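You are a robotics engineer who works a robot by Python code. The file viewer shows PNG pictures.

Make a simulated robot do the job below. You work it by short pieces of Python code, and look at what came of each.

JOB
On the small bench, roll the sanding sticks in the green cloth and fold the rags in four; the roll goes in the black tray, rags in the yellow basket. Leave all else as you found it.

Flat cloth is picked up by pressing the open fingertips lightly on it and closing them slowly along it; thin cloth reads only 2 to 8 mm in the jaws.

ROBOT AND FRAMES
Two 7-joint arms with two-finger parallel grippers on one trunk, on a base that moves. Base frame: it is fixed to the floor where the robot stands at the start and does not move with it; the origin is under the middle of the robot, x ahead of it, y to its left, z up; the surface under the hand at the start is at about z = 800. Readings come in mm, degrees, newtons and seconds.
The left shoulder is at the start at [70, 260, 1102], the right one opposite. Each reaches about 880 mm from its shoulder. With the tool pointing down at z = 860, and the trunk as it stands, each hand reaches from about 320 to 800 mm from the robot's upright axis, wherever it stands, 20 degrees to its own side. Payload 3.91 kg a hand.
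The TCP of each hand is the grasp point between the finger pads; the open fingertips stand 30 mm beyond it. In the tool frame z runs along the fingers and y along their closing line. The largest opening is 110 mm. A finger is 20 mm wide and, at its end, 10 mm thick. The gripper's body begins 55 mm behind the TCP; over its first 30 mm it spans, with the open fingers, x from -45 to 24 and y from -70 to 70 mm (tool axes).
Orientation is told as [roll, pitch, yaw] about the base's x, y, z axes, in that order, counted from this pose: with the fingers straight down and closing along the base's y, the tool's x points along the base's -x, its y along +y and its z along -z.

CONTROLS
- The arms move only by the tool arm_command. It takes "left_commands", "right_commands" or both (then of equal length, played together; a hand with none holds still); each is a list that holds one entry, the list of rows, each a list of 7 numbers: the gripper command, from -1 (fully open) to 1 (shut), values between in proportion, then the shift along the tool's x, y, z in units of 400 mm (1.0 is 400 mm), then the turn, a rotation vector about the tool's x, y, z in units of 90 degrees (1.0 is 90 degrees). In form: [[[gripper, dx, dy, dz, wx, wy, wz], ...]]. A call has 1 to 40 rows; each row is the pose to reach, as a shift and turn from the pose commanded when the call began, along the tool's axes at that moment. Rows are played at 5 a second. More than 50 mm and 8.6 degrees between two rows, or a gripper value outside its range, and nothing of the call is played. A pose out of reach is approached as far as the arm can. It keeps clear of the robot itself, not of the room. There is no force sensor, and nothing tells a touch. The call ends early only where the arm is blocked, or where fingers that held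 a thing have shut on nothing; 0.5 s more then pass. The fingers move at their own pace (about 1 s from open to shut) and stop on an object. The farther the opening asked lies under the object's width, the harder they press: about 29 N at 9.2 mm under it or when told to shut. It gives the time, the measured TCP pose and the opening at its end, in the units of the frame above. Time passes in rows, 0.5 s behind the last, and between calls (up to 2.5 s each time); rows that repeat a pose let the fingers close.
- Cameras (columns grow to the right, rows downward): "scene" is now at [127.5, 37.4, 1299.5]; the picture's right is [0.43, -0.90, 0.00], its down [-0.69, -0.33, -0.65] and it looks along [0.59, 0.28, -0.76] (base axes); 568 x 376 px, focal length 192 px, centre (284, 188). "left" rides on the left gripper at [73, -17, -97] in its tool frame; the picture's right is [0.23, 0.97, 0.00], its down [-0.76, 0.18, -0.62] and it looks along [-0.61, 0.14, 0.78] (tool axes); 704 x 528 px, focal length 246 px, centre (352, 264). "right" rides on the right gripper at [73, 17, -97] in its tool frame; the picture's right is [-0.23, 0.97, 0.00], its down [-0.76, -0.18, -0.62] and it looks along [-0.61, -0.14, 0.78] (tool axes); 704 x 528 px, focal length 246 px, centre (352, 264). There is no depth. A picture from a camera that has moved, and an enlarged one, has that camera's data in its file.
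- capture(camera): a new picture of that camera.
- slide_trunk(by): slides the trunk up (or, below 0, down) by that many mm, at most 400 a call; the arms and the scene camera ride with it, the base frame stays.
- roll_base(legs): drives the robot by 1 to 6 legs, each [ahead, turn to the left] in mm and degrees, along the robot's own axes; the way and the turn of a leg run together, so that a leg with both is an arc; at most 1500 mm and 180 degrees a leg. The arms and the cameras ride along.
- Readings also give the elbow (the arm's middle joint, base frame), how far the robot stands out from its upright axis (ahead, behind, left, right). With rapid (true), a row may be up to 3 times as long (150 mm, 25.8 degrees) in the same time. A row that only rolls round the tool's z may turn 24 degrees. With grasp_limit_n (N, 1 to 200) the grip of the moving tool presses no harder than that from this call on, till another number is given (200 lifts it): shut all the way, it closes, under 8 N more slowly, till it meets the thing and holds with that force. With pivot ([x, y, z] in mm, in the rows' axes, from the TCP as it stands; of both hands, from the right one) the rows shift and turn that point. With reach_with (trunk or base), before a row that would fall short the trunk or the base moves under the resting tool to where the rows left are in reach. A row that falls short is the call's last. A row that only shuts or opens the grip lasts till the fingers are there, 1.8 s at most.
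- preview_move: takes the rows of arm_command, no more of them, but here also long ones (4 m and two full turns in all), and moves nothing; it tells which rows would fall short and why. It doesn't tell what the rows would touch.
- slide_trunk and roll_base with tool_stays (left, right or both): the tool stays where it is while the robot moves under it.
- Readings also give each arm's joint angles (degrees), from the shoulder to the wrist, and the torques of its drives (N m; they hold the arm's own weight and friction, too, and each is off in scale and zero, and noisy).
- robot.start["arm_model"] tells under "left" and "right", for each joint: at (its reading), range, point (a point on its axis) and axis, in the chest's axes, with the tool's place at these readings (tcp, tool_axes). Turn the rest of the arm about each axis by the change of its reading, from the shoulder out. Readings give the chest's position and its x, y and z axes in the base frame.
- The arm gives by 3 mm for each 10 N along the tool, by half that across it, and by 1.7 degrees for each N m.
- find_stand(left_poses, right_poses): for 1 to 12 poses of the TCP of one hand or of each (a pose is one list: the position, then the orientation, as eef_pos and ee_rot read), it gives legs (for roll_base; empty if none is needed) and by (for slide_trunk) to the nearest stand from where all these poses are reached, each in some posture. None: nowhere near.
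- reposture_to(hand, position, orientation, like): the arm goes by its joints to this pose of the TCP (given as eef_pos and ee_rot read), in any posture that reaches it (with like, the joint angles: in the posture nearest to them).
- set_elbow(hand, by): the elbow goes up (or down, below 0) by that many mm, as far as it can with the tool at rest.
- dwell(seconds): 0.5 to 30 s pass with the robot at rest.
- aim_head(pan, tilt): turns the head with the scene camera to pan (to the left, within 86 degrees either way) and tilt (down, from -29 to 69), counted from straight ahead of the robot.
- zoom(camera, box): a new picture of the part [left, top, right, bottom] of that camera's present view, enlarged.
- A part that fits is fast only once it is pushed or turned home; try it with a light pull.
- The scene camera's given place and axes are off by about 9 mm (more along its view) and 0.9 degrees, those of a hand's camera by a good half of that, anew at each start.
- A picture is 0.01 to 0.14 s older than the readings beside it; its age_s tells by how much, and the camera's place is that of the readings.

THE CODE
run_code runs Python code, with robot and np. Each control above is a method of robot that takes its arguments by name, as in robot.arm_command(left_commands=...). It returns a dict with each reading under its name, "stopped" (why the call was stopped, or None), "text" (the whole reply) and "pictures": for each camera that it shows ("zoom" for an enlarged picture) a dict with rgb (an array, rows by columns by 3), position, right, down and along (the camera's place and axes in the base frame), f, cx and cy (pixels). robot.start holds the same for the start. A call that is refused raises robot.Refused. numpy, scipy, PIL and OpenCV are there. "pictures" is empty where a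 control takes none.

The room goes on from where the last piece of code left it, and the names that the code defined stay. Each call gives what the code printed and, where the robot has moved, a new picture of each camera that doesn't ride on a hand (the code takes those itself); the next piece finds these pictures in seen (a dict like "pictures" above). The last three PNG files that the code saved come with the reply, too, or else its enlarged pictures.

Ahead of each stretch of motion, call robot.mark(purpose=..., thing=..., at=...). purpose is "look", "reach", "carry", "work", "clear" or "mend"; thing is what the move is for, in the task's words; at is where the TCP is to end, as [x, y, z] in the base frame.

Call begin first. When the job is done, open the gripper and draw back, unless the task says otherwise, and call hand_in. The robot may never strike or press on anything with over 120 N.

Request:
begin()

```text
The code runs in /workdir/runs/start0.
t: 0.0
left_eef_pos: [352.8, 535.5, 974.2]
left_ee_rot: [0.1, 0.1, -0.2]
left_finger_gap: 110.1
left_joint angles: [-6.1, 128.2, -6.5, 119.2, -58.6, 26.3, 126.4]
left_joint torques: [8.43, 22.84, 6.84, -1.22, 0.17, -0.09, 0.13]
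left_elbow: [125.0, 560.0, 1329.0]
right_eef_pos: [456.2, 22.1, 1000.9]
right_ee_rot: [-0.1, -0.1, -0.1]
right_finger_gap: 110.1
right_joint angles: [141.9, -10.4, -131.7, 100.5, -29.5, 41.8, -155.2]
right_joint torques: [17.05, 7.26, 2.87, -5.49, 0.1, -0.04, 0.23]
right_elbow: [313.0, -169.0, 1379.0]
trunk travel left (down, up): [-612.0, 328.0]
robot x, y, heading: [-2.5, -5.4, -0.0]
stands out: [510.0, 280.0, 640.0, 330.0]
chest position: [0.1, 0.3, 1102.0]
chest axes: [[1.0, 0.0, -0.0001], [0.0, 1.0, -0.0003], [0.0001, 0.0003, 1.0]]
head pan, tilt: [25.6, 49.5]
at 0 s; pictures: scene
```

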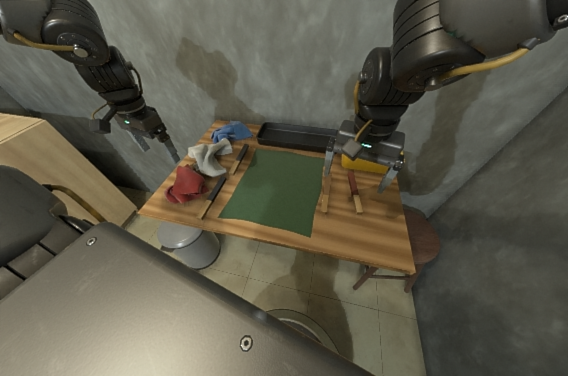

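```python
from PIL import Image
import json
print(robot.start.keys())
def save(p,name,scale=1):
    im=Image.fromarray(p['rgb'])
    if scale!=1: im=im.resize((int(im.width*scale),int(im.height*scale)),Image.LANCZOS)
    im.save(name)
z=robot.zoom(camera='scene',box=[130,100,430,290])
print(z['text'])
print({k:v for k,v in z['pictures']['zoom'].items() if k!='rgb'}, z['pictures']['zoom']['rgb'].shape)
save(z['pictures']['zoom'],'z0.png')
l=robot.capture(camera='left');save(l['pictures']['left'],'l0.png')
r=robot.capture(camera='right');save(r['pictures']['right'],'r0.png')
print(robot.start['arm_model'])
```

```text
dict_keys(['stopped', 'text', 't', 'left_eef_pos', 'left_ee_rot', 'left_finger_gap', 'left_joint angles', 'left_joint torques', 'left_elbow', 'right_eef_pos', 'right_ee_rot', 'right_finger_gap', 'right_joint angles', 'right_joint torques', 'right_elbow', 'trunk travel left (down, up)', 'robot x, y, heading', 'stands out', 'chest position', 'chest axes', 'head pan, tilt', 'pictures', 'arm_model'])
1.89 times; it has an f, cx and cy of its own
{'position': array([ 127.5,   37.4, 1299.5]), 'right': array([ 4.320e-01, -9.019e-01,  2.000e-04]), 'down': array([-0.6863, -0.3289, -0.6487]), 'along': array([ 0.5851,  0.2801, -0.7611]), 'f': 363.3, 'cx': 291.6, 'cy': 174.7, 'age_s': 0.112} (376, 568, 3)
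{'left': {'at': [-6.06, 128.24, -6.47, 119.16, -58.63, 26.28, 126.35], 'range': [[-66.0, 170.0], [-23.0, 147.0], [-147.0, 147.0], [2.0, 144.0], [-84.0, 84.0], [-115.0, 115.0], [-172.0, 172.0]], 'point': [[69.9, 187.5, 0.1], [69.9, 259.9, 0.2], [77.3, 349.0, 70.1], [124.9, 559.1, 227.2], [332.4, 506.8, 132.2], [352.8, 534.6, 62.7], [352.7, 534.7, 7.7]], 'axis': [[0.0, -1.0, -0.0003], [0.9944, 0.0, -0.1055], [-0.0653, -0.7852, -0.6157], [-0.1944, 0.6152, -0.764], [-0.534, -0.7197, -0.4437], [-0.8038, 0.5949, 0.0023], [0.0012, -0.0022, 1.0]], 'slides': [False, False, False, False, False, False, False], 'tcp': [352.5, 535.0, -127.3], 'tool_axes': [[-1.0, 0.0027, 0.0013], [0.0027, 1.0, 0.0022], [-0.0012, 0.0022, -1.0]]}, 'right': {'at': [141.9, -10.42, -131.68, 100.55, -29.54, 41.75, -155.21], 'range': [[-66.0, 170.0], [-23.0, 147.0], [-147.0, 147.0], [2.0, 144.0], [-84.0, 84.0], [-115.0, 115.0], [-172.0, 172.0]], 'point': [[69.9, -188.1, 0.0], [69.9, -260.4, 0.0], [138.7, -239.9, 87.9], [313.1, -169.3, 276.9], [408.7, 0.3, 146.9], [455.7, 21.8, 89.1], [455.8, 21.7, 34.1]], 'axis': [[0.0, -1.0, -0.0003], [0.787, 0.0002, -0.6169], [0.6067, 0.1806, 0.7741], [-0.662, 0.654, 0.3663], [0.6771, 0.312, 0.6665], [-0.4174, 0.9087, -0.0014], [0.0014, -0.001, -1.0]], 'slides': [False, False, False, False, False, False, False], 'tcp': [456.0, 21.6, -100.9], 'tool_axes': [[-1.0, 0.0021, -0.0014], [0.0021, 1.0, -0.001], [0.0014, -0.001, -1.0]]}}
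at 0 s; pictures: z0.png, l0.png, r0.png
```

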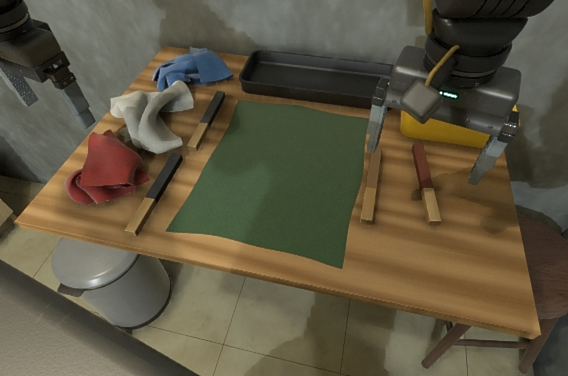

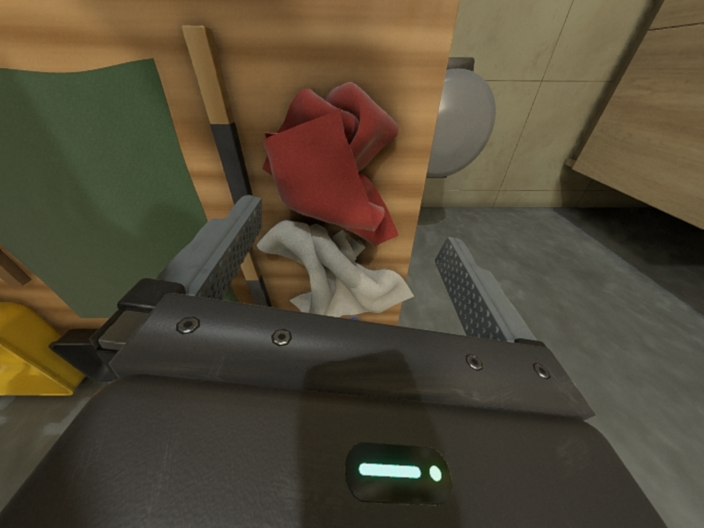

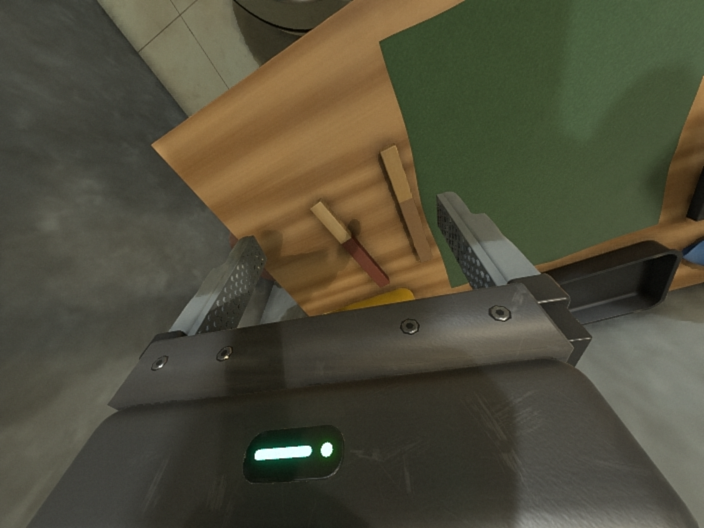

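```python
S0=robot.capture(camera='scene')['pictures']['scene']
L0=l['pictures']['left'];R0=r['pictures']['right']
zs=[]
for i,b in enumerate([[150,110,270,230],[300,140,420,230],[230,110,350,190]]):
    z=robot.zoom(camera='scene',box=b)['pictures']['zoom']; zs.append(z); save(z,f'z{i}.png',2)
    print(z['rgb'].shape,z['f'],z['cx'],z['cy'])
```

```text
(376, 568, 3) 601.2 515.9 244.4
(376, 568, 3) 801.7 -33.5 200.5
(376, 568, 3) 901.9 255.8 366.6
at 0 s; pictures: z0.png, z1.png, z2.png
```

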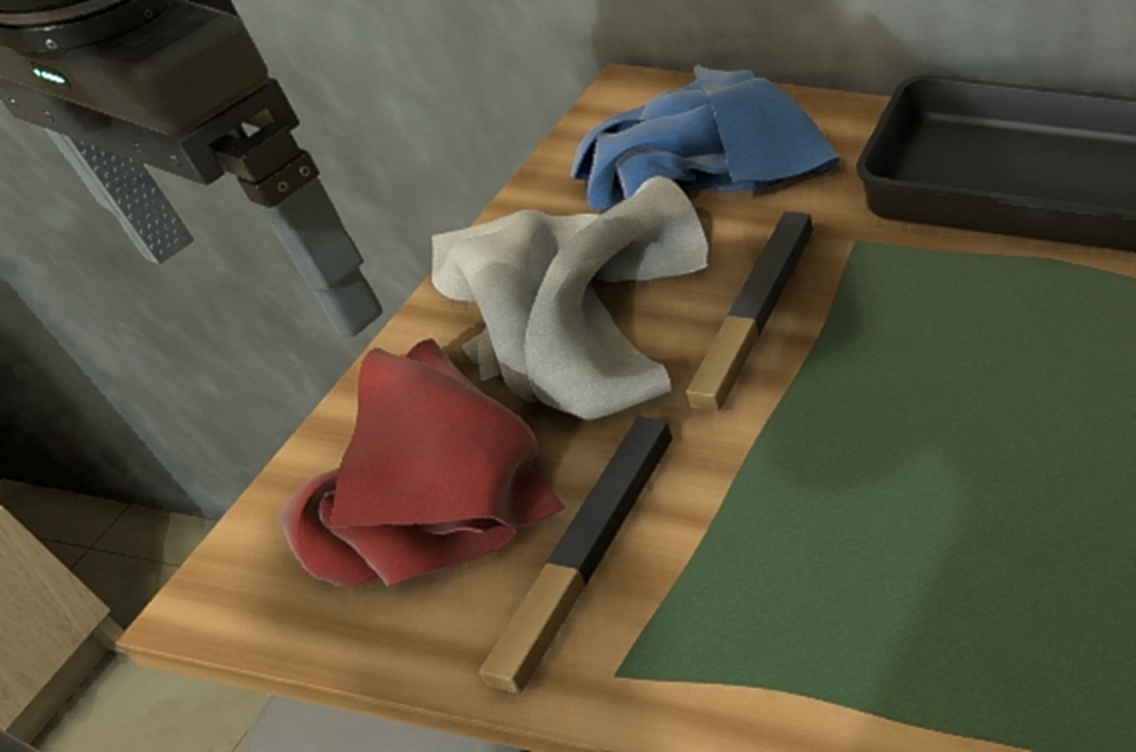

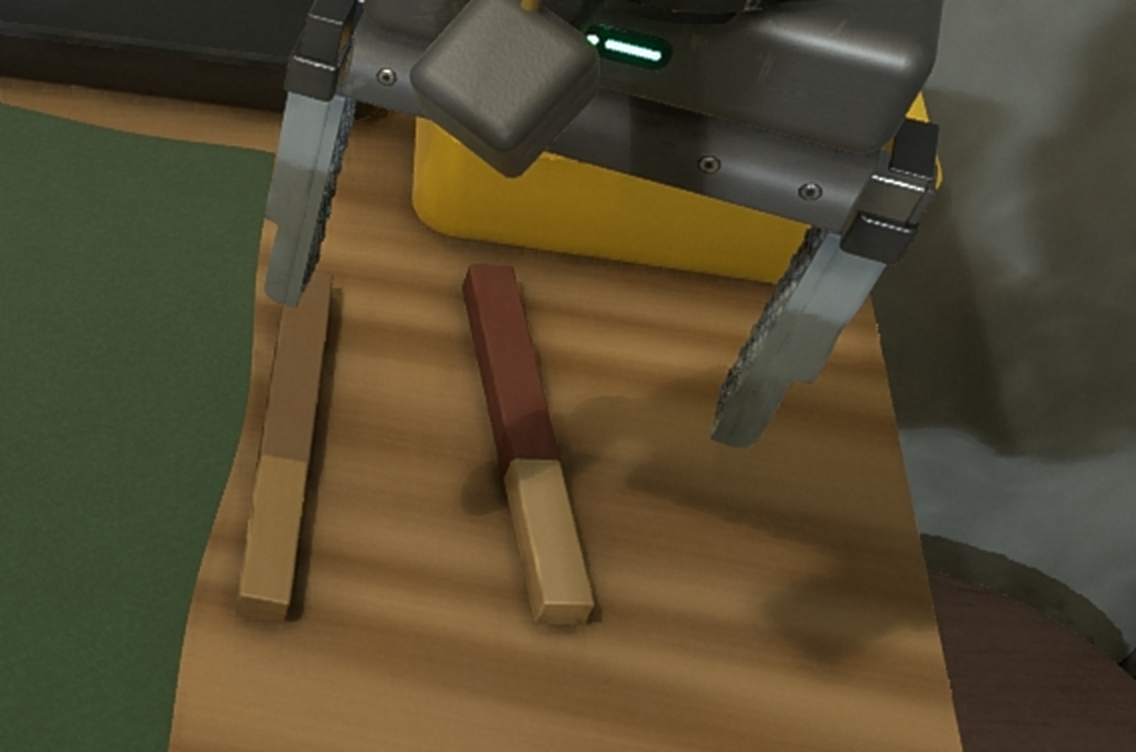

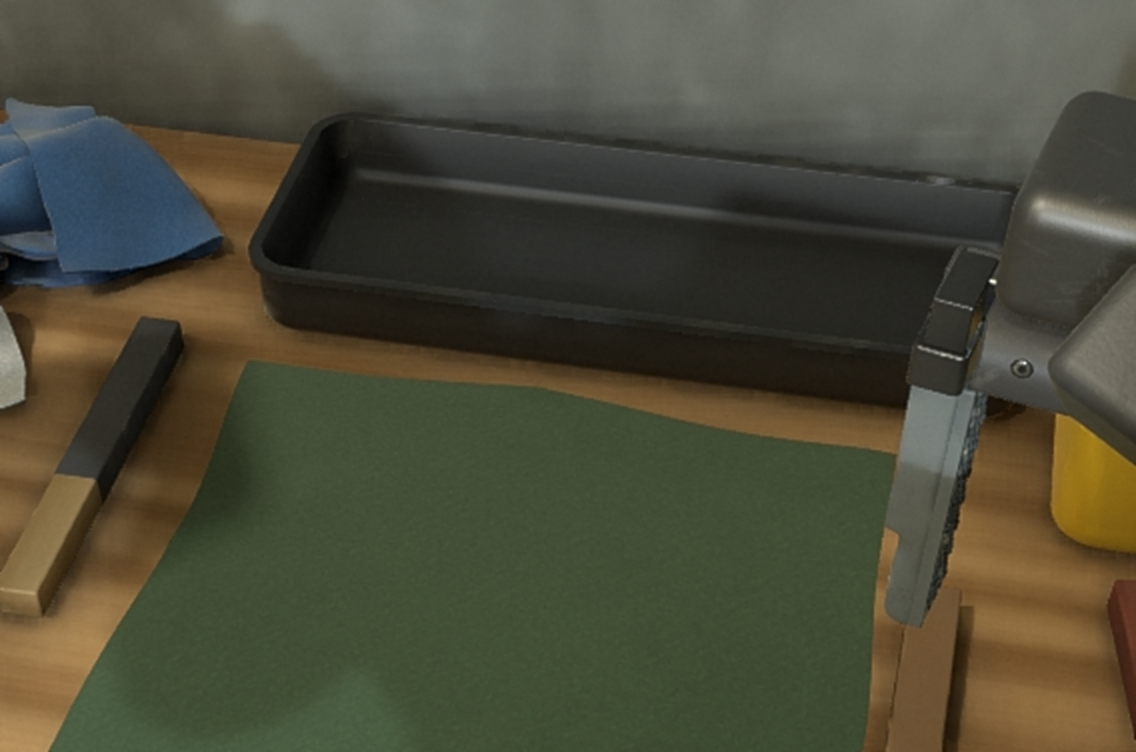

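```python
import cv2
from scipy.spatial.transform import Rotation as Rot
from PIL import ImageDraw
def ray(p,u,v):
    d=p['along']+p['right']*(u-p['cx'])/p['f']+p['down']*(v-p['cy'])/p['f']
    return np.array(p['position'],float),d/np.linalg.norm(d)
def onz(p,u,v,z=800):
    o,d=ray(p,u,v); return o+d*(z-o[2])/d[2]
def proj(p,X):
    X=np.asarray(X,float)-p['position']
    w=X@p['along']
    return np.stack([p['cx']+p['f']*(X@p['right'])/w,p['cy']+p['f']*(X@p['down'])/w],-1)
def tri(*obs):
    A=np.zeros((3,3));b=np.zeros(3)
    for p,u,v in obs:
        o,d=ray(p,u,v);M=np.eye(3)-np.outer(d,d);A+=M;b+=M@o
    X=np.linalg.solve(A,b)
    return X,[np.linalg.norm(np.cross(X-ray(*o)[0],ray(*o)[1])).round(1) for o in obs]
def ortho(p,xr=(150,900),yr=(-300,700),z=800,s=1.2,name=None,grid=50,pts=None):
    # picture up = +x, left = +y
    H=int((xr[1]-xr[0])*s);W=int((yr[1]-yr[0])*s)
    xs=xr[1]-(np.arange(H)+.5)/s;ys=yr[1]-(np.arange(W)+.5)/s
    X=np.stack([*np.meshgrid(xs,ys,indexing='ij'),np.full((H,W),z)],-1)
    uv=proj(p,X).astype(np.float32)
    w=(X-p['position'])@p['along']
    uv[w<1]=-100
    im=cv2.remap(p['rgb'],uv[...,0]-.5,uv[...,1]-.5,cv2.INTER_CUBIC)
    I=Image.fromarray(im);D=ImageDraw.Draw(I,'RGBA')
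    if grid:
        for x in range(int(np.ceil(xr[0]/grid)*grid),xr[1],grid):
            r_=(xr[1]-x)*s;D.line([(0,r_),(W,r_)],fill=(255,255,255,50));D.text((2,r_),str(x),fill=(255,255,0,255))
        for y in range(int(np.ceil(yr[0]/grid)*grid),yr[1],grid):
            c=(yr[1]-y)*s;D.line([(c,0),(c,H)],fill=(255,255,255,50));D.text((c+2,2),str(y),fill=(255,255,0,255))
    if pts is not None:
        for q in pts:
            c=(yr[1]-q[1])*s;r_=(xr[1]-q[0])*s;D.ellipse([c-3,r_-3,c+3,r_+3],outline=(255,0,255,255))
    if name:I.save(name)
    return I
Z0=robot.zoom(camera='scene',box=[130,100,430,290])['pictures']['zoom']
print(tri((Z0,166.5,231),(L0,154,59)))
print(tri((Z0,342,268),(R0,380,42)))
print(tri((Z0,540,335),(R0,152,146)))
print(tri((Z0,239,100),(R0,661,222),(L0,77,317)))
ortho(Z0,name='o0.png');ortho(L0,name='o1.png');ortho(R0,name='o2.png')
```

```text
(array([315.18845665, 351.64479448, 798.14946655]), [np.float64(4.1), np.float64(4.1)])
(array([372.24378167,  70.46545777, 814.56176684]), [np.float64(3.8), np.float64(3.8)])
(array([ 398.46764759, -188.58286213,  808.43532538]), [np.float64(0.1), np.float64(0.1)])
(array([536.78323936, 301.56753624, 911.86261934]), [np.float64(27.5), np.float64(24.8), np.float64(9.1)])
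at 0 s; pictures: o0.png, o1.png, o2.png
```

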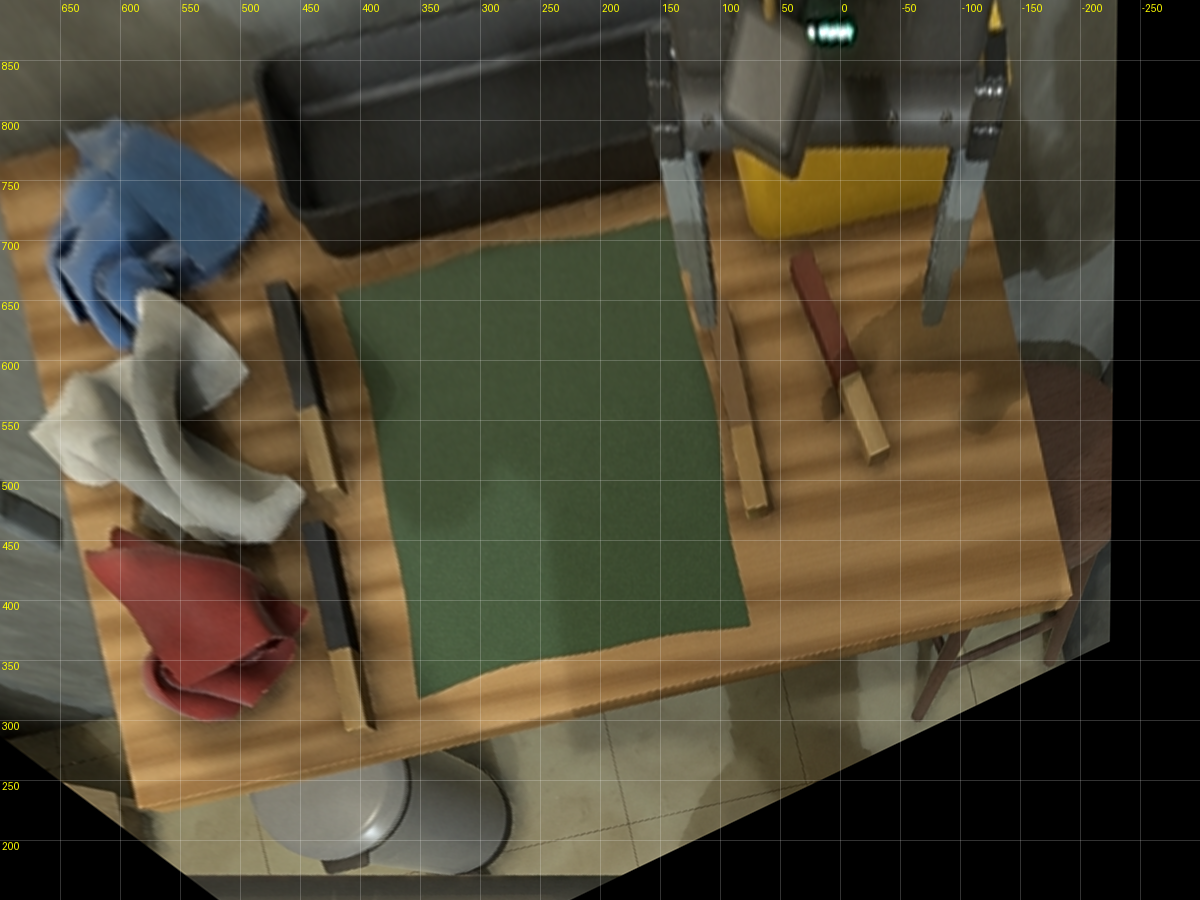

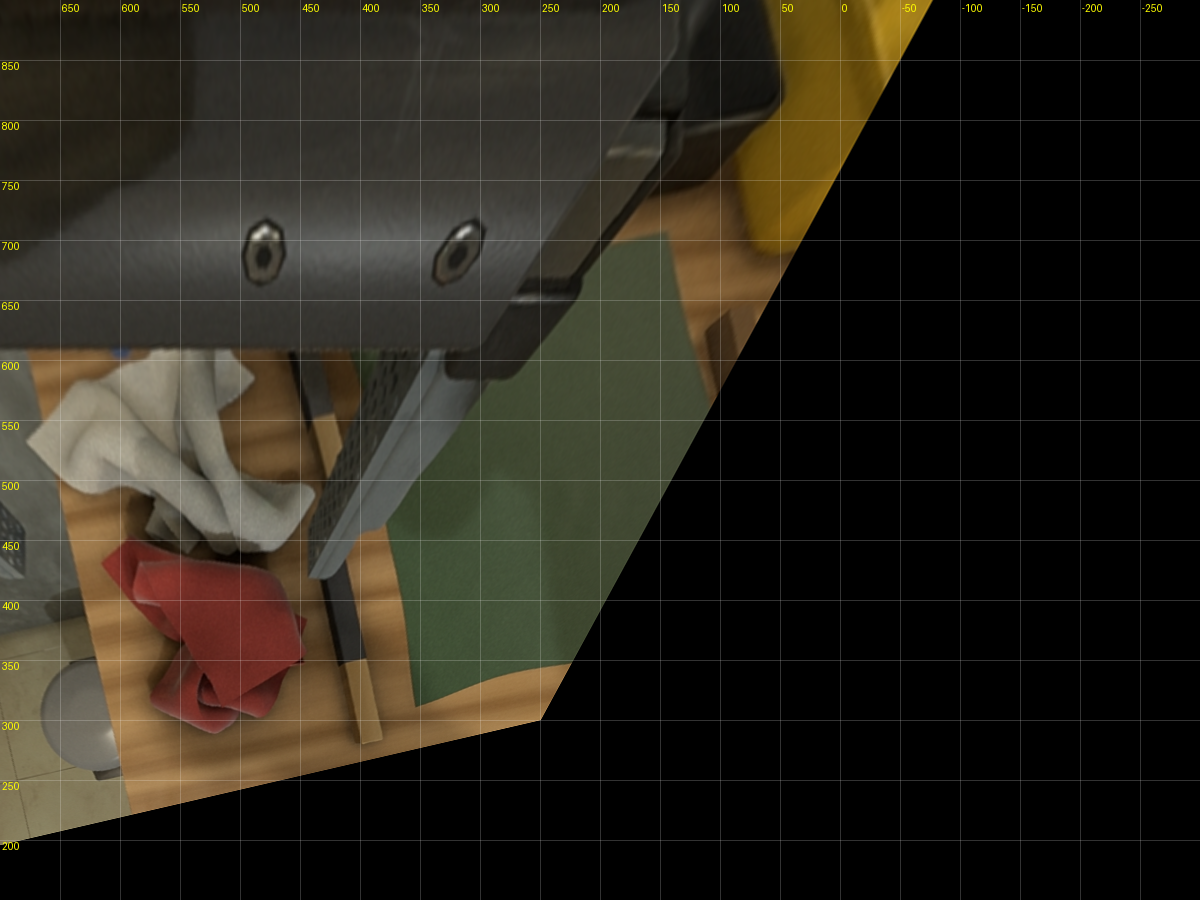

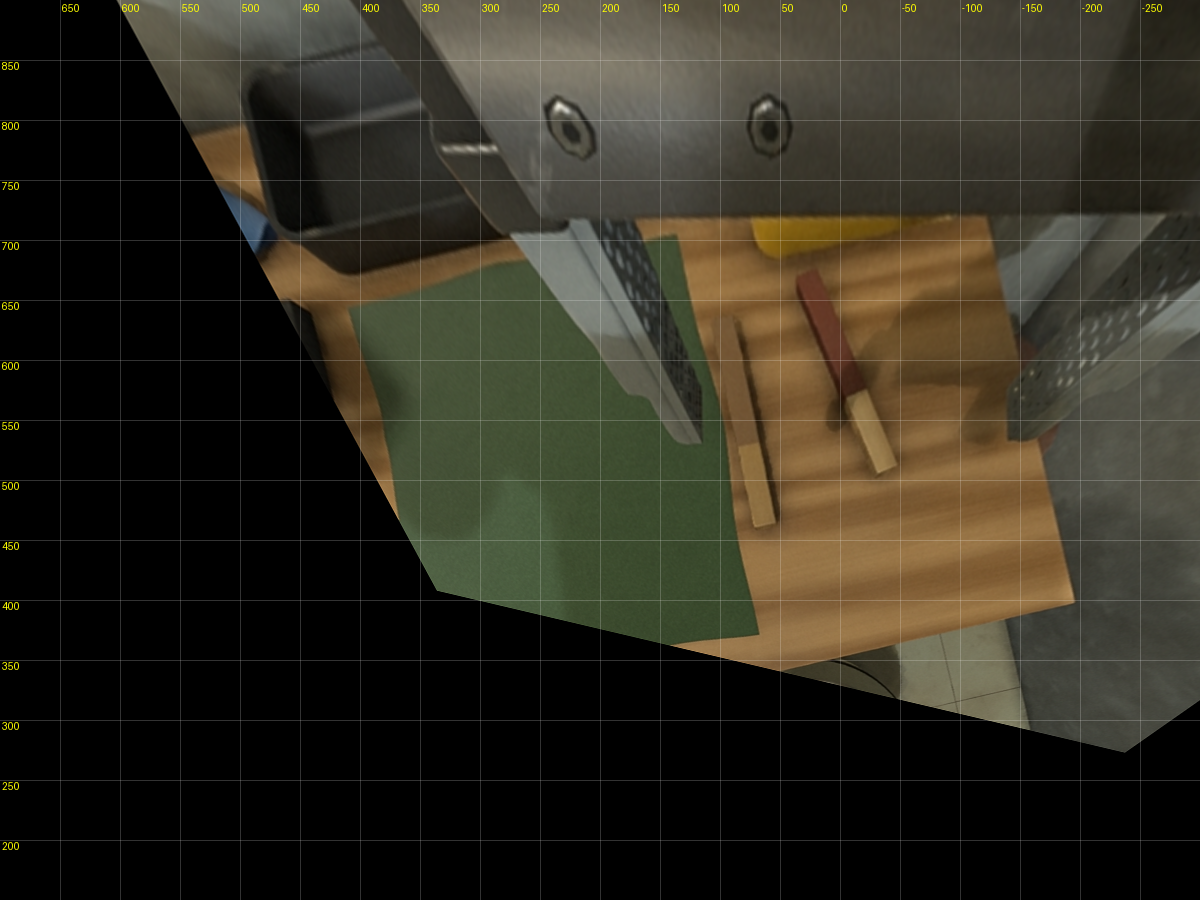

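```python
import time
from scipy.optimize import least_squares
AM=robot.start['arm_model']
def fk(h,q,full=False):
    m=AM[h];R=np.eye(3);t=np.zeros(3);pts=[];axs=[]
    for i in range(7):
        a=np.array(m['axis'][i]);a/=np.linalg.norm(a);p=np.array(m['point'][i])
        pts.append(R@p+t);axs.append(R@a)
        Ri=Rot.from_rotvec(a*np.radians(q[i]-m['at'][i])).as_matrix()
        t=t+R@(p-Ri@p);R=R@Ri
    P=R@np.array(m['tcp'])+t;T=R@np.array(m['tool_axes']).T
    return (P,T,np.array(pts),np.array(axs)) if full else (P,T)
R0T=np.diag([-1.,1,-1])
def rpy2R(r): return Rot.from_euler('xyz',r,degrees=True).as_matrix()@R0T
def R2rpy(R): return Rot.from_matrix(R@R0T.T).as_euler('xyz',degrees=True)
def Rz(a): return Rot.from_euler('z',a,degrees=True).as_matrix()
def Ry(a): return Rot.from_euler('y',a,degrees=True).as_matrix()
def Rx(a): return Rot.from_euler('x',a,degrees=True).as_matrix()
def ik(h,P,T,q0,iters=60,margin=3):
    # P,T in chest axes
    lo=np.array(AM[h]['range'])[:,0]+margin;hi=np.array(AM[h]['range'])[:,1]-margin
    q=np.clip(np.array(q0,float),lo,hi);mid=(lo+hi)/2
    for k in range(iters):
        p,t,pts,axs=fk(h,q,True)
        e=np.r_[P-p,200*Rot.from_matrix(T@t.T).as_rotvec()]
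        if np.linalg.norm(e)<0.3 and k>5:break
        J=np.vstack([np.cross(axs,p-pts).T,200*axs.T])
        free=np.ones(7,bool)
        for _ in range(3):
            Jf=J*free
            Jp=Jf.T@np.linalg.inv(Jf@Jf.T+100*np.eye(6))
            g=-((q-mid)/(hi-lo)*2)**5*0.1*(k<iters-15)*free
            dq=np.degrees(Jp@e+(np.eye(7)-Jp@Jf)@g)
            bad=((q+dq<lo)&(q<=lo+1e-6))|((q+dq>hi)&(q>=hi-1e-6))
            if not (bad&free).any():break
            free&=~bad
        dq*=min(1,15/max(1e-9,abs(dq).max()))
        q=np.clip(q+dq,lo,hi)
    p,t=fk(h,q)
    return q,np.linalg.norm(P-p),np.degrees(np.linalg.norm(Rot.from_matrix(T@t.T).as_rotvec()))
for h in ['left','right']:
    print(fk(h,np.zeros(7),True))
TH=12.4
B=Rz(TH)
def b2w(u,v,z): return B@np.array([u,v,z],float)
def w2b(P): return B.T@np.array(P,float)
for nm,(p,u,v,z) in dict(cab=(L0,570,165,0),base=(S0,300,311,250),base2=(R0,290,62,0),corner=(S0,415,352,0),bin=(S0,200,265,0)).items():
    print(nm,onz(p,u,v,z).round())
save(S0,'s0.png',2)
```

```text
(array([  69.84982899,  260.10648685, -877.76213708]), array([[-1.00000449e+00,  2.41165802e-05,  1.41387189e-04],
       [ 2.69864493e-05,  1.00000604e+00,  2.06466441e-04],
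       [-4.73221050e-05,  2.09710446e-04, -1.00000311e+00]]), array([[ 6.99000000e+01,  1.87500000e+02,  1.00000000e-01],
       [ 6.98917360e+01,  2.59900000e+02,  1.99562563e-01],
       [ 6.98835895e+01,  2.59959133e+02, -1.13288659e+02],
       [ 1.00857217e+02,  2.60050624e+02, -3.78107099e+02],
       [ 6.98769389e+01,  2.60046095e+02, -6.10177697e+02],
       [ 6.98238675e+01,  2.60079198e+02, -6.87761497e+02],
       [ 6.98687496e+01,  2.60075716e+02, -7.42761660e+02]]), array([[ 0.00000000e+00, -9.99999955e-01, -2.99999987e-04],
       [ 9.99999997e-01, -3.16710729e-05,  6.82177380e-05],
       [-4.61954414e-05, -2.95069281e-04,  9.99999955e-01],
       [-6.27542265e-05, -9.99999964e-01, -2.60989591e-04],
       [ 9.99999985e-01, -9.97522359e-05,  1.42239654e-04],
       [-4.05666443e-05, -9.99999983e-01, -1.79811690e-04],
       [-1.41386745e-04, -2.06465792e-04,  9.99999969e-01]]))
(array([  70.15972776, -260.01474854, -877.97902834]), array([[-1.00000318e+00, -4.21567272e-05,  1.18475912e-04],
       [-4.07207077e-05,  1.00000266e+00,  3.12641587e-04],
       [-1.16388854e-04,  3.09696981e-04, -1.00000142e+00]]), array([[ 6.99000000e+01, -1.88100000e+02,  0.00000000e+00],
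       [ 6.99133835e+01, -2.60399988e+02, -3.87586171e-02],
       [ 7.00058789e+01, -2.60365741e+02, -1.13529244e+02],
       [ 1.01088271e+02, -2.60232700e+02, -3.78396356e+02],
       [ 7.01242335e+01, -2.60176522e+02, -6.10441062e+02],
       [ 7.01284127e+01, -2.60159666e+02, -6.87978728e+02],
       [ 7.01328085e+01, -2.60091979e+02, -7.42978868e+02]]), array([[ 0.00000000e+00, -9.99999955e-01, -2.99999987e-04],
       [-9.99999989e-01,  1.49745860e-05, -1.46993635e-04],
       [ 1.80269972e-04,  2.75495638e-04, -9.99999946e-01],
       [ 7.97137029e-05, -9.99999950e-01, -3.05310261e-04],
       [-9.99999987e-01, -2.64201740e-05, -1.57078964e-04],
       [ 6.66948439e-05, -9.99999974e-01, -2.19571522e-04],
       [ 1.18475737e-04,  3.12641124e-04, -9.99999944e-01]]))
cab [ 384. 1490.    0.]
base [289.  32. 250.]
base2 [ 321. -166.    0.]
corner [ 417. -572.    0.]
bin [281. 728.   0.]
at 0 s; pictures: s0.png
```

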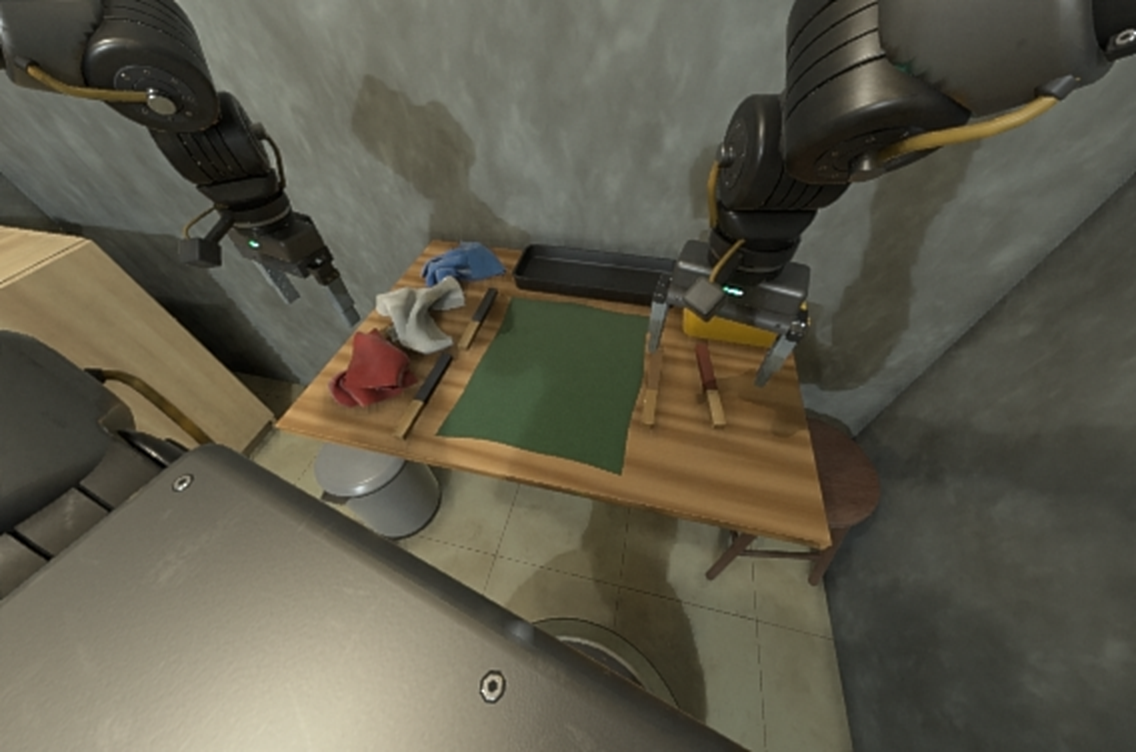

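```python
def hori(h,psi=0,alpha=0,yaw=None):
    # bench-frame tool axes; yaw 0: camera to robot. psi: body leans away (+u); alpha: body leans to own side
    s=1 if h=='left' else -1
    if yaw is None: yaw=-90*s   # camera outward
    return Ry(psi)@Rx(-s*alpha)@Rz(yaw)@R0T
print(hori('left',0,15).round(2))
qs={'left':np.array(AM['left']['at']),'right':np.array(AM['right']['at'])}
for dz in [0,100,200]:
  for d in [360,420,480,540]:
    q=np.array([20,70,-30,100,-40,40,30.])
    out=[]
    for psi in [0,45,0,-45]:
        T=hori('left',psi,18);P=np.array([d,55,840-1102-dz])-T[:,2]*20
        q,e,a=ik('left',P,T,q,margin=2)
        if psi: out.append((psi,q.round().astype(int).tolist(),round(e),round(a),(fk('left',q,True)[2][3]+[0,0,1102+dz]).round().tolist()))
    print(dz,d,out)
```

```text
[[-0.    1.    0.  ]
 [ 0.97  0.   -0.26]
 [-0.26 -0.   -0.97]]
0 360 [(45, [86, 20, -94, 100, -71, 42, 93], 0, 0, [434.0, 363.0, 1076.0]), (-45, [123, -21, -145, 142, -33, -57, 132], 51, 9, [374.0, 108.0, 1271.0])]
0 420 [(45, [90, 14, -99, 82, -78, 49, 77], 0, 0, [444.0, 324.0, 1095.0]), (-45, [122, -21, -145, 142, -45, -61, 142], 13, 2, [377.0, 108.0, 1265.0])]
0 480 [(45, [96, 3, -118, 60, -78, 66, 59], 0, 0, [449.0, 251.0, 1126.0]), (-45, [101, 8, -117, 136, -76, -56, 122], 0, 0, [444.0, 283.0, 1160.0])]
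0 540 [(45, [99, -5, -145, 49, -39, 89, 81], 0, 0, [445.0, 212.0, 1138.0]), (-45, [105, 15, -122, 124, -47, -50, 91], 0, 0, [434.0, 331.0, 1180.0])]
100 360 [(45, [75, 17, -95, 90, -75, 33, 80], 0, 0, [426.0, 344.0, 1101.0]), (-45, [95, -21, -145, 140, -82, -70, 170], 20, 11, [418.0, 108.0, 1205.0])]
100 420 [(45, [79, 11, -101, 70, -79, 42, 66], 0, 0, [439.0, 299.0, 1124.0]), (-45, [94, -18, -145, 133, -82, -70, 161], 5, 2, [424.0, 124.0, 1204.0])]
100 480 [(45, [85, -3, -126, 45, -77, 67, 50], 0, 0, [443.0, 213.0, 1151.0]), (-45, [73, 22, -104, 125, -56, -70, 74], 0, 0, [413.0, 374.0, 1086.0])]
100 540 [(45, [87, -7, -145, 39, -41, 85, 76], 11, 3, [442.0, 198.0, 1157.0]), (-45, [85, 21, -120, 116, -29, -59, 62], 0, 0, [431.0, 367.0, 1154.0])]
200 360 [(45, [63, 12, -93, 71, -80, 26, 63], 0, 0, [405.0, 309.0, 1130.0]), (-45, [63, 9, -127, 124, -57, -92, 95], 0, 0, [398.0, 295.0, 1114.0])]
200 420 [(45, [70, 2, -107, 47, -81, 41, 49], 0, 0, [422.0, 242.0, 1161.0]), (-45, [53, 22, -130, 117, 62, -70, -27], 0, 0, [345.0, 376.0, 1068.0])]
200 480 [(45, [75, -9, -145, 33, -52, 78, 63], 0, 0, [420.0, 182.0, 1179.0]), (-45, [68, 21, -131, 111, 15, -66, 24], 0, 0, [399.0, 372.0, 1150.0])]
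200 540 [(45, [73, -10, -145, 23, -45, 83, 68], 26, 7, [417.0, 179.0, 1172.0]), (-45, [63, 25, -114, 103, -1, -57, 23], 0, 0, [381.0, 393.0, 1130.0])]
at 0 s; pictures: none, as the robot has not moved
```

```python
rng=np.random.default_rng(0)
def marg(h,q):
    r=np.array(AM[h]['range']);return np.minimum(q-r[:,0],r[:,1]-q).min()
def ikall(h,P,T,n=14):
    r=np.array(AM[h]['range']);res=[]
    for k in range(n):
        q0=np.array([rng.uniform(-20,140),rng.uniform(0,120),rng.uniform(-120,60),rng.uniform(40,130),rng.uniform(-60,60),rng.uniform(-60,60),rng.uniform(-150,150)])
        q,e,a=ik(h,P,T,q0,iters=50,margin=2)
        if e<1 and a<.5: res.append((marg(h,q),q))
    res.sort(key=lambda x:-x[0]);return res
t0=time.time()
for dz in [-100,0,100]:
  for d in [400,460,520]:
    for al in [18,40]:
      out=[]
      for psi in [45,0,-45]:
        T=hori('left',psi,al);P=np.array([d,55,840-1102-dz])-T[:,2]*20
        r_=ikall('left',P,T,8)
        out.append((psi,round(r_[0][0]),r_[0][1].round().astype(int).tolist()) if r_ else (psi,None))
      print(dz,d,al,out)
print(time.time()-t0)
```

```text
-100 400 18 [(45, 22, [116, 16, -125, 99, -32, 64, 109]), (0, None), (-45, None)]
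-100 400 40 [(45, 36, [93, 35, -93, 108, -47, 47, 109]), (0, 11, [115, 37, -112, 133, -32, 5, 99]), (-45, None)]
-100 460 18 [(45, 24, [112, 10, -123, 80, -52, 73, 88]), (0, 7, [102, 22, -83, 114, -77, 13, 96]), (-45, None)]
-100 460 40 [(45, 31, [95, 29, -95, 92, -53, 55, 98]), (0, 14, [84, 35, -67, 119, -70, 9, 88]), (-45, 2, [117, 32, -131, 142, -9, -43, 62])]
-100 520 18 [(45, 8, [112, 1, -139, 63, -38, 88, 89]), (0, 17, [109, 20, -98, 100, -67, 20, 85]), (-45, 9, [108, 18, -100, 132, -75, -38, 107])]
-100 520 40 [(45, 35, [102, 21, -112, 76, -42, 68, 97]), (0, 37, [103, 34, -99, 107, -45, 19, 83]), (-45, 13, [74, 37, -65, 131, -60, -33, 58])]
0 400 18 [(45, 29, [100, 15, -118, 94, -48, 54, 94]), (0, 17, [107, 20, -111, 127, -51, -1, 106]), (-45, None)]
0 400 40 [(45, 30, [94, 30, -117, 104, -27, 44, 104]), (0, 14, [75, 38, -78, 130, -59, -6, 86]), (-45, None)]
0 460 18 [(45, 25, [99, 8, -121, 75, -59, 64, 79]), (0, 17, [95, 22, -95, 114, -67, 2, 92]), (-45, 5, [117, -10, -140, 139, -52, -60, 134])]
0 460 40 [(45, 35, [92, 26, -112, 89, -37, 53, 96]), (0, 13, [67, 34, -64, 116, -71, -2, 75]), (-45, 8, [52, 40, -66, 136, -46, -47, 38])]
0 520 18 [(45, 7, [101, -1, -140, 57, -42, 82, 82]), (0, 23, [99, 20, -103, 100, -61, 10, 83]), (-45, 16, [42, 17, -72, 128, 68, -98, -83])]
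0 520 40 [(45, 12, [86, 16, -99, 61, -72, 58, 67]), (0, 39, [92, 33, -102, 105, -41, 11, 75]), (-45, 19, [42, 31, -43, 125, -61, -40, 29])]
100 400 18 [(45, 6, [77, 13, -97, 77, -78, 38, 71]), (0, 9, [74, 23, -88, 120, -75, -16, 92]), (-45, 8, [61, 27, -110, 136, -6, -88, 25])]
100 400 40 [(45, 12, [62, 27, -77, 88, -72, 30, 75]), (0, 23, [73, 38, -99, 121, -40, -12, 70]), (-45, 11, [38, 44, -88, 133, 5, -49, -8])]
100 460 18 [(45, 15, [91, 4, -132, 68, -45, 63, 81]), (0, 27, [87, 21, -106, 108, -57, -6, 85]), (-45, 16, [15, 13, -32, 128, -62, -80, 6])]
100 460 40 [(45, 31, [77, 22, -103, 75, -53, 48, 77]), (0, 35, [67, 36, -86, 109, -49, -5, 64]), (-45, 20, [9, 18, -20, 124, -59, -45, -6])]
100 520 18 [(45, 2, [88, -6, -145, 43, -43, 82, 75]), (0, 33, [91, 18, -112, 95, -51, 3, 78]), (-45, 26, [42, 26, -62, 118, -51, -69, 28])]
100 520 40 [(45, 8, [78, 6, -108, 39, -76, 64, 48]), (0, 36, [72, 32, -89, 96, -48, 4, 59]), (-45, 30, [22, 26, -35, 114, -46, -39, -4])]
4.164661884307861
at 0 s; pictures: none, as the robot has not moved
```

```python
t0=time.time()
robot.mark(purpose='look',thing='free floor left of the small bench',at=[352.8,535.5,974.2])
r=robot.aim_head(pan=80,tilt=35)
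print(r['text']);print(time.time()-t0)
```

```text
t: 1.6
left_eef_pos: [352.8, 535.5, 974.2]
left_ee_rot: [0.1, 0.1, -0.2]
left_finger_gap: 110.1
left_joint angles: [-6.1, 128.2, -6.5, 119.2, -58.6, 26.3, 126.4]
left_joint torques: [8.65, 22.28, 7.07, -1.16, 0.18, -0.06, 0.16]
left_elbow: [125.0, 560.0, 1329.0]
right_eef_pos: [456.2, 22.1, 1000.9]
right_ee_rot: [-0.1, -0.1, -0.1]
right_finger_gap: 110.1
right_joint angles: [141.9, -10.4, -131.7, 100.5, -29.5, 41.8, -155.2]
right_joint torques: [16.76, 6.87, 2.85, -4.86, 0.01, -0.06, 0.27]
right_elbow: [313.0, -169.0, 1379.0]
trunk travel left (down, up): [-612.0, 328.0]
robot x, y, heading: [-2.5, -5.4, -0.0]
stands out: [510.0, 280.0, 640.0, 330.0]
chest position: [0.2, 0.3, 1102.0]
chest axes: [[1.0, 0.0, -0.0001], [0.0, 1.0, -0.0003], [0.0001, 0.0003, 1.0]]
head pan, tilt: [80.0, 35.1]
1.032752275466919
at 2 s; pictures: scene
```

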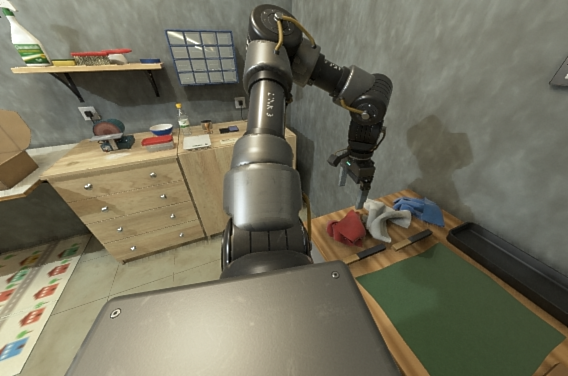

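```python
robot.mark(purpose='reach',thing='small bench',at=[470,250,1100])
r=robot.roll_base(legs=[[0,80.7],[136,0],[0,-68.3]])
print(r['stopped'],r['robot x, y, heading'],r['t'])
r=robot.slide_trunk(by=100)
r=robot.aim_head(pan=0,tilt=55)
print(r['text'])
```

```text
None [19.0, 134.0, 13.3] 9.5
t: 13.2
left_eef_pos: [240.4, 738.4, 1074.1]
left_ee_rot: [0.1, 0.1, 13.2]
left_finger_gap: 110.1
left_joint angles: [-6.1, 128.1, -6.5, 119.1, -58.7, 26.2, 126.2]
left_joint torques: [8.47, 22.83, 7.32, -1.15, 0.2, -0.03, 0.16]
left_elbow: [13.0, 709.0, 1429.0]
right_eef_pos: [459.2, 262.3, 1100.4]
right_ee_rot: [-0.1, -0.1, 13.2]
right_finger_gap: 110.1
right_joint angles: [141.9, -10.5, -131.7, 100.6, -29.5, 41.6, -155.1]
right_joint torques: [16.75, 7.92, 3.12, -5.29, 0.01, -0.06, 0.29]
right_elbow: [365.0, 44.0, 1479.0]
trunk travel left (down, up): [-712.0, 228.0]
robot x, y, heading: [19.0, 134.0, 13.4]
stands out: [510.0, 280.0, 640.0, 330.0]
chest position: [21.2, 135.6, 1202.3]
chest axes: [[0.9729, 0.2311, -0.0001], [-0.2311, 0.9729, -0.0002], [0.0001, 0.0003, 1.0]]
head pan, tilt: [0.0, 55.1]
at 13 s; pictures: scene
```

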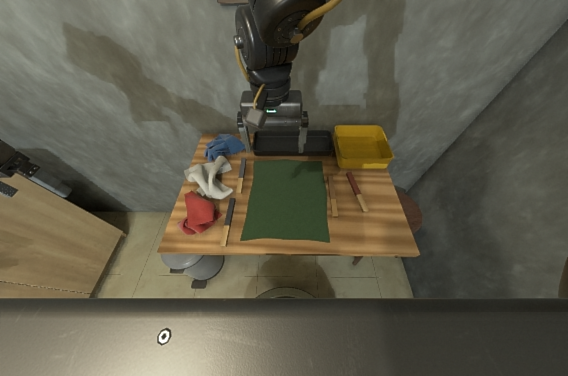

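```python
last=r
def tob(p):
    q=dict(p)
    for k in ['position','right','down','along']: q[k]=B.T@np.array(p[k],float)
    return q
def cap(c): return tob(robot.capture(camera=c)['pictures'][c])
def zoom(c,box): return tob(robot.zoom(camera=c,box=[int(x) for x in box])['pictures']['zoom'])
Z0b,L0b,R0b=tob(Z0),tob(L0),tob(R0)
Z1=zoom('scene',[150,100,430,285]);R1=cap('right');L1=cap('left')
save(Z1,'a.png',2);save(R1,'b.png',1.5)
ortho(Z1,xr=(300,980),yr=(-330,580),s=1.3,name='c.png')
```

```text
at 13 s; pictures: a.png, b.png, c.png
```

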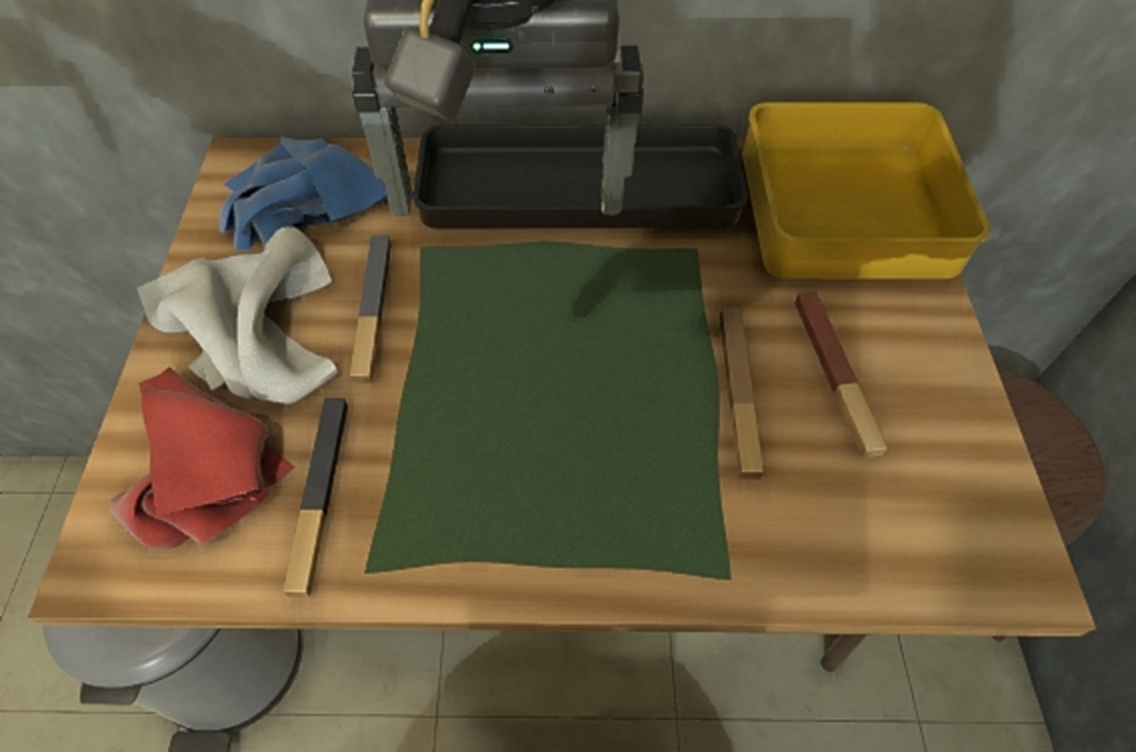

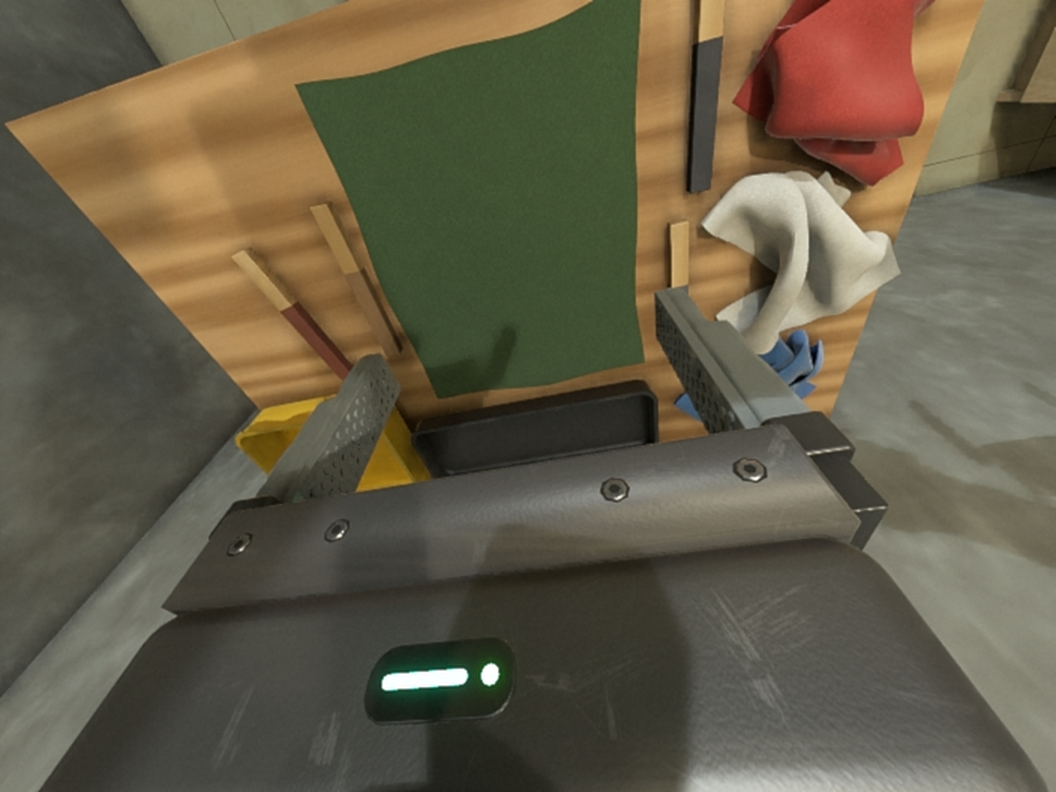

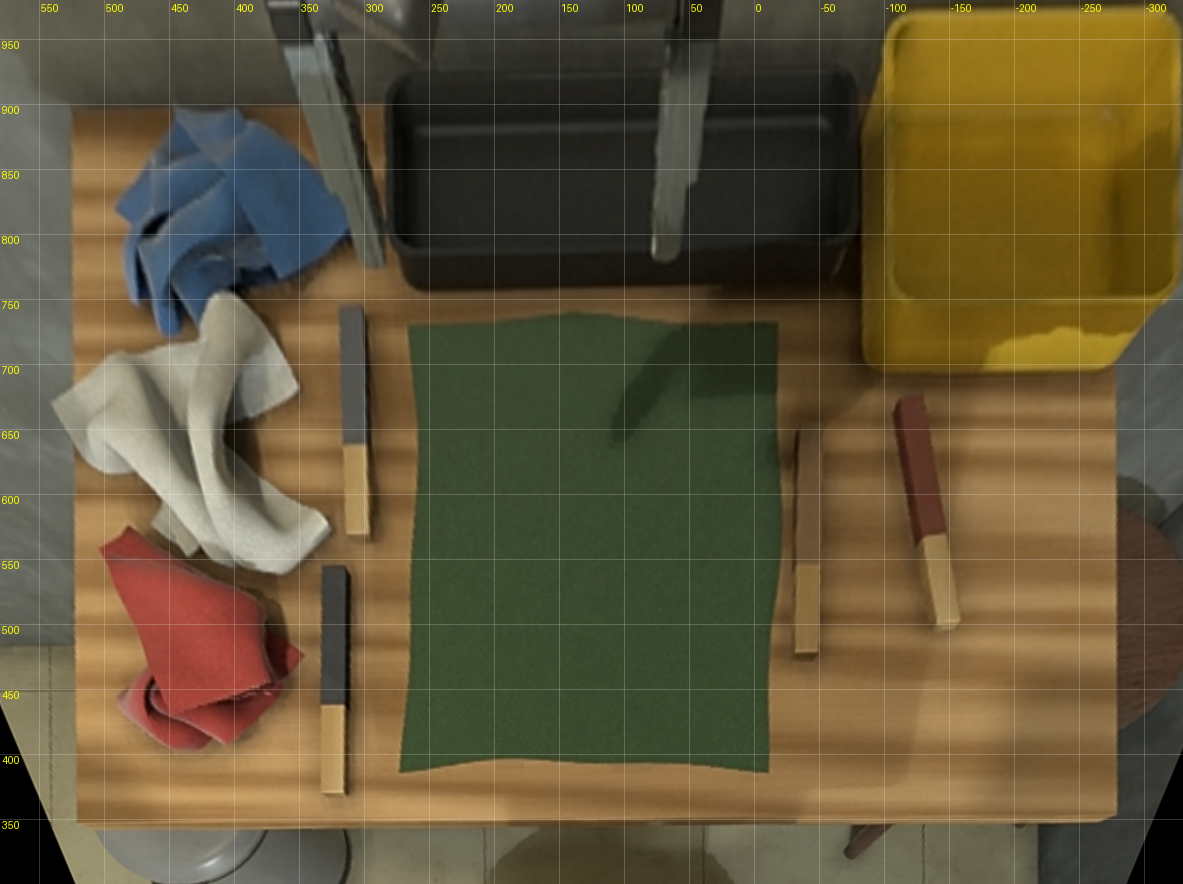

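```python
def patch(p,c,z=800,half=20,s=4):
    return np.array(ortho(p,xr=(c[0]-half,c[0]+half),yr=(c[1]-half,c[1]+half),z=z,s=s,grid=0))
Z1a=zoom('scene',[230,150,380,250]);Z1b=zoom('scene',[155,145,320,256])
feats={'cNL':(383,275,800),'cNR':(382,-12,800),'cFL':(725,265,800),'cFR':(725,-17,800),'tNR':(350,-277,800),'L2':(430,322,810),'L1':(628,305,810),'R1':(537,-38,810),'R2':(558,-135,810)}
pics={'Z0':Z0b,'Z1':Z1,'L0':L0b,'R0':R0b,'R1':R1}
rows=[]
for pn,p in pics.items():
    row=[]
    for fn,c in feats.items():
        a=patch(p,c,z=c[2],half=20,s=4)
        I=Image.fromarray(a);D=ImageDraw.Draw(I,'RGBA')
        for k in range(0,161,40): D.line([(k,0),(k,160)],fill=(255,255,255,60));D.line([(0,k),(160,k)],fill=(255,255,255,60))
        D.text((2,2),pn+' '+fn,fill=(255,255,0,255));row.append(np.array(I))
    rows.append(np.hstack(row))
Image.fromarray(np.vstack(rows)).save('m.png')
```

```text
at 13 s; pictures: m.png
```

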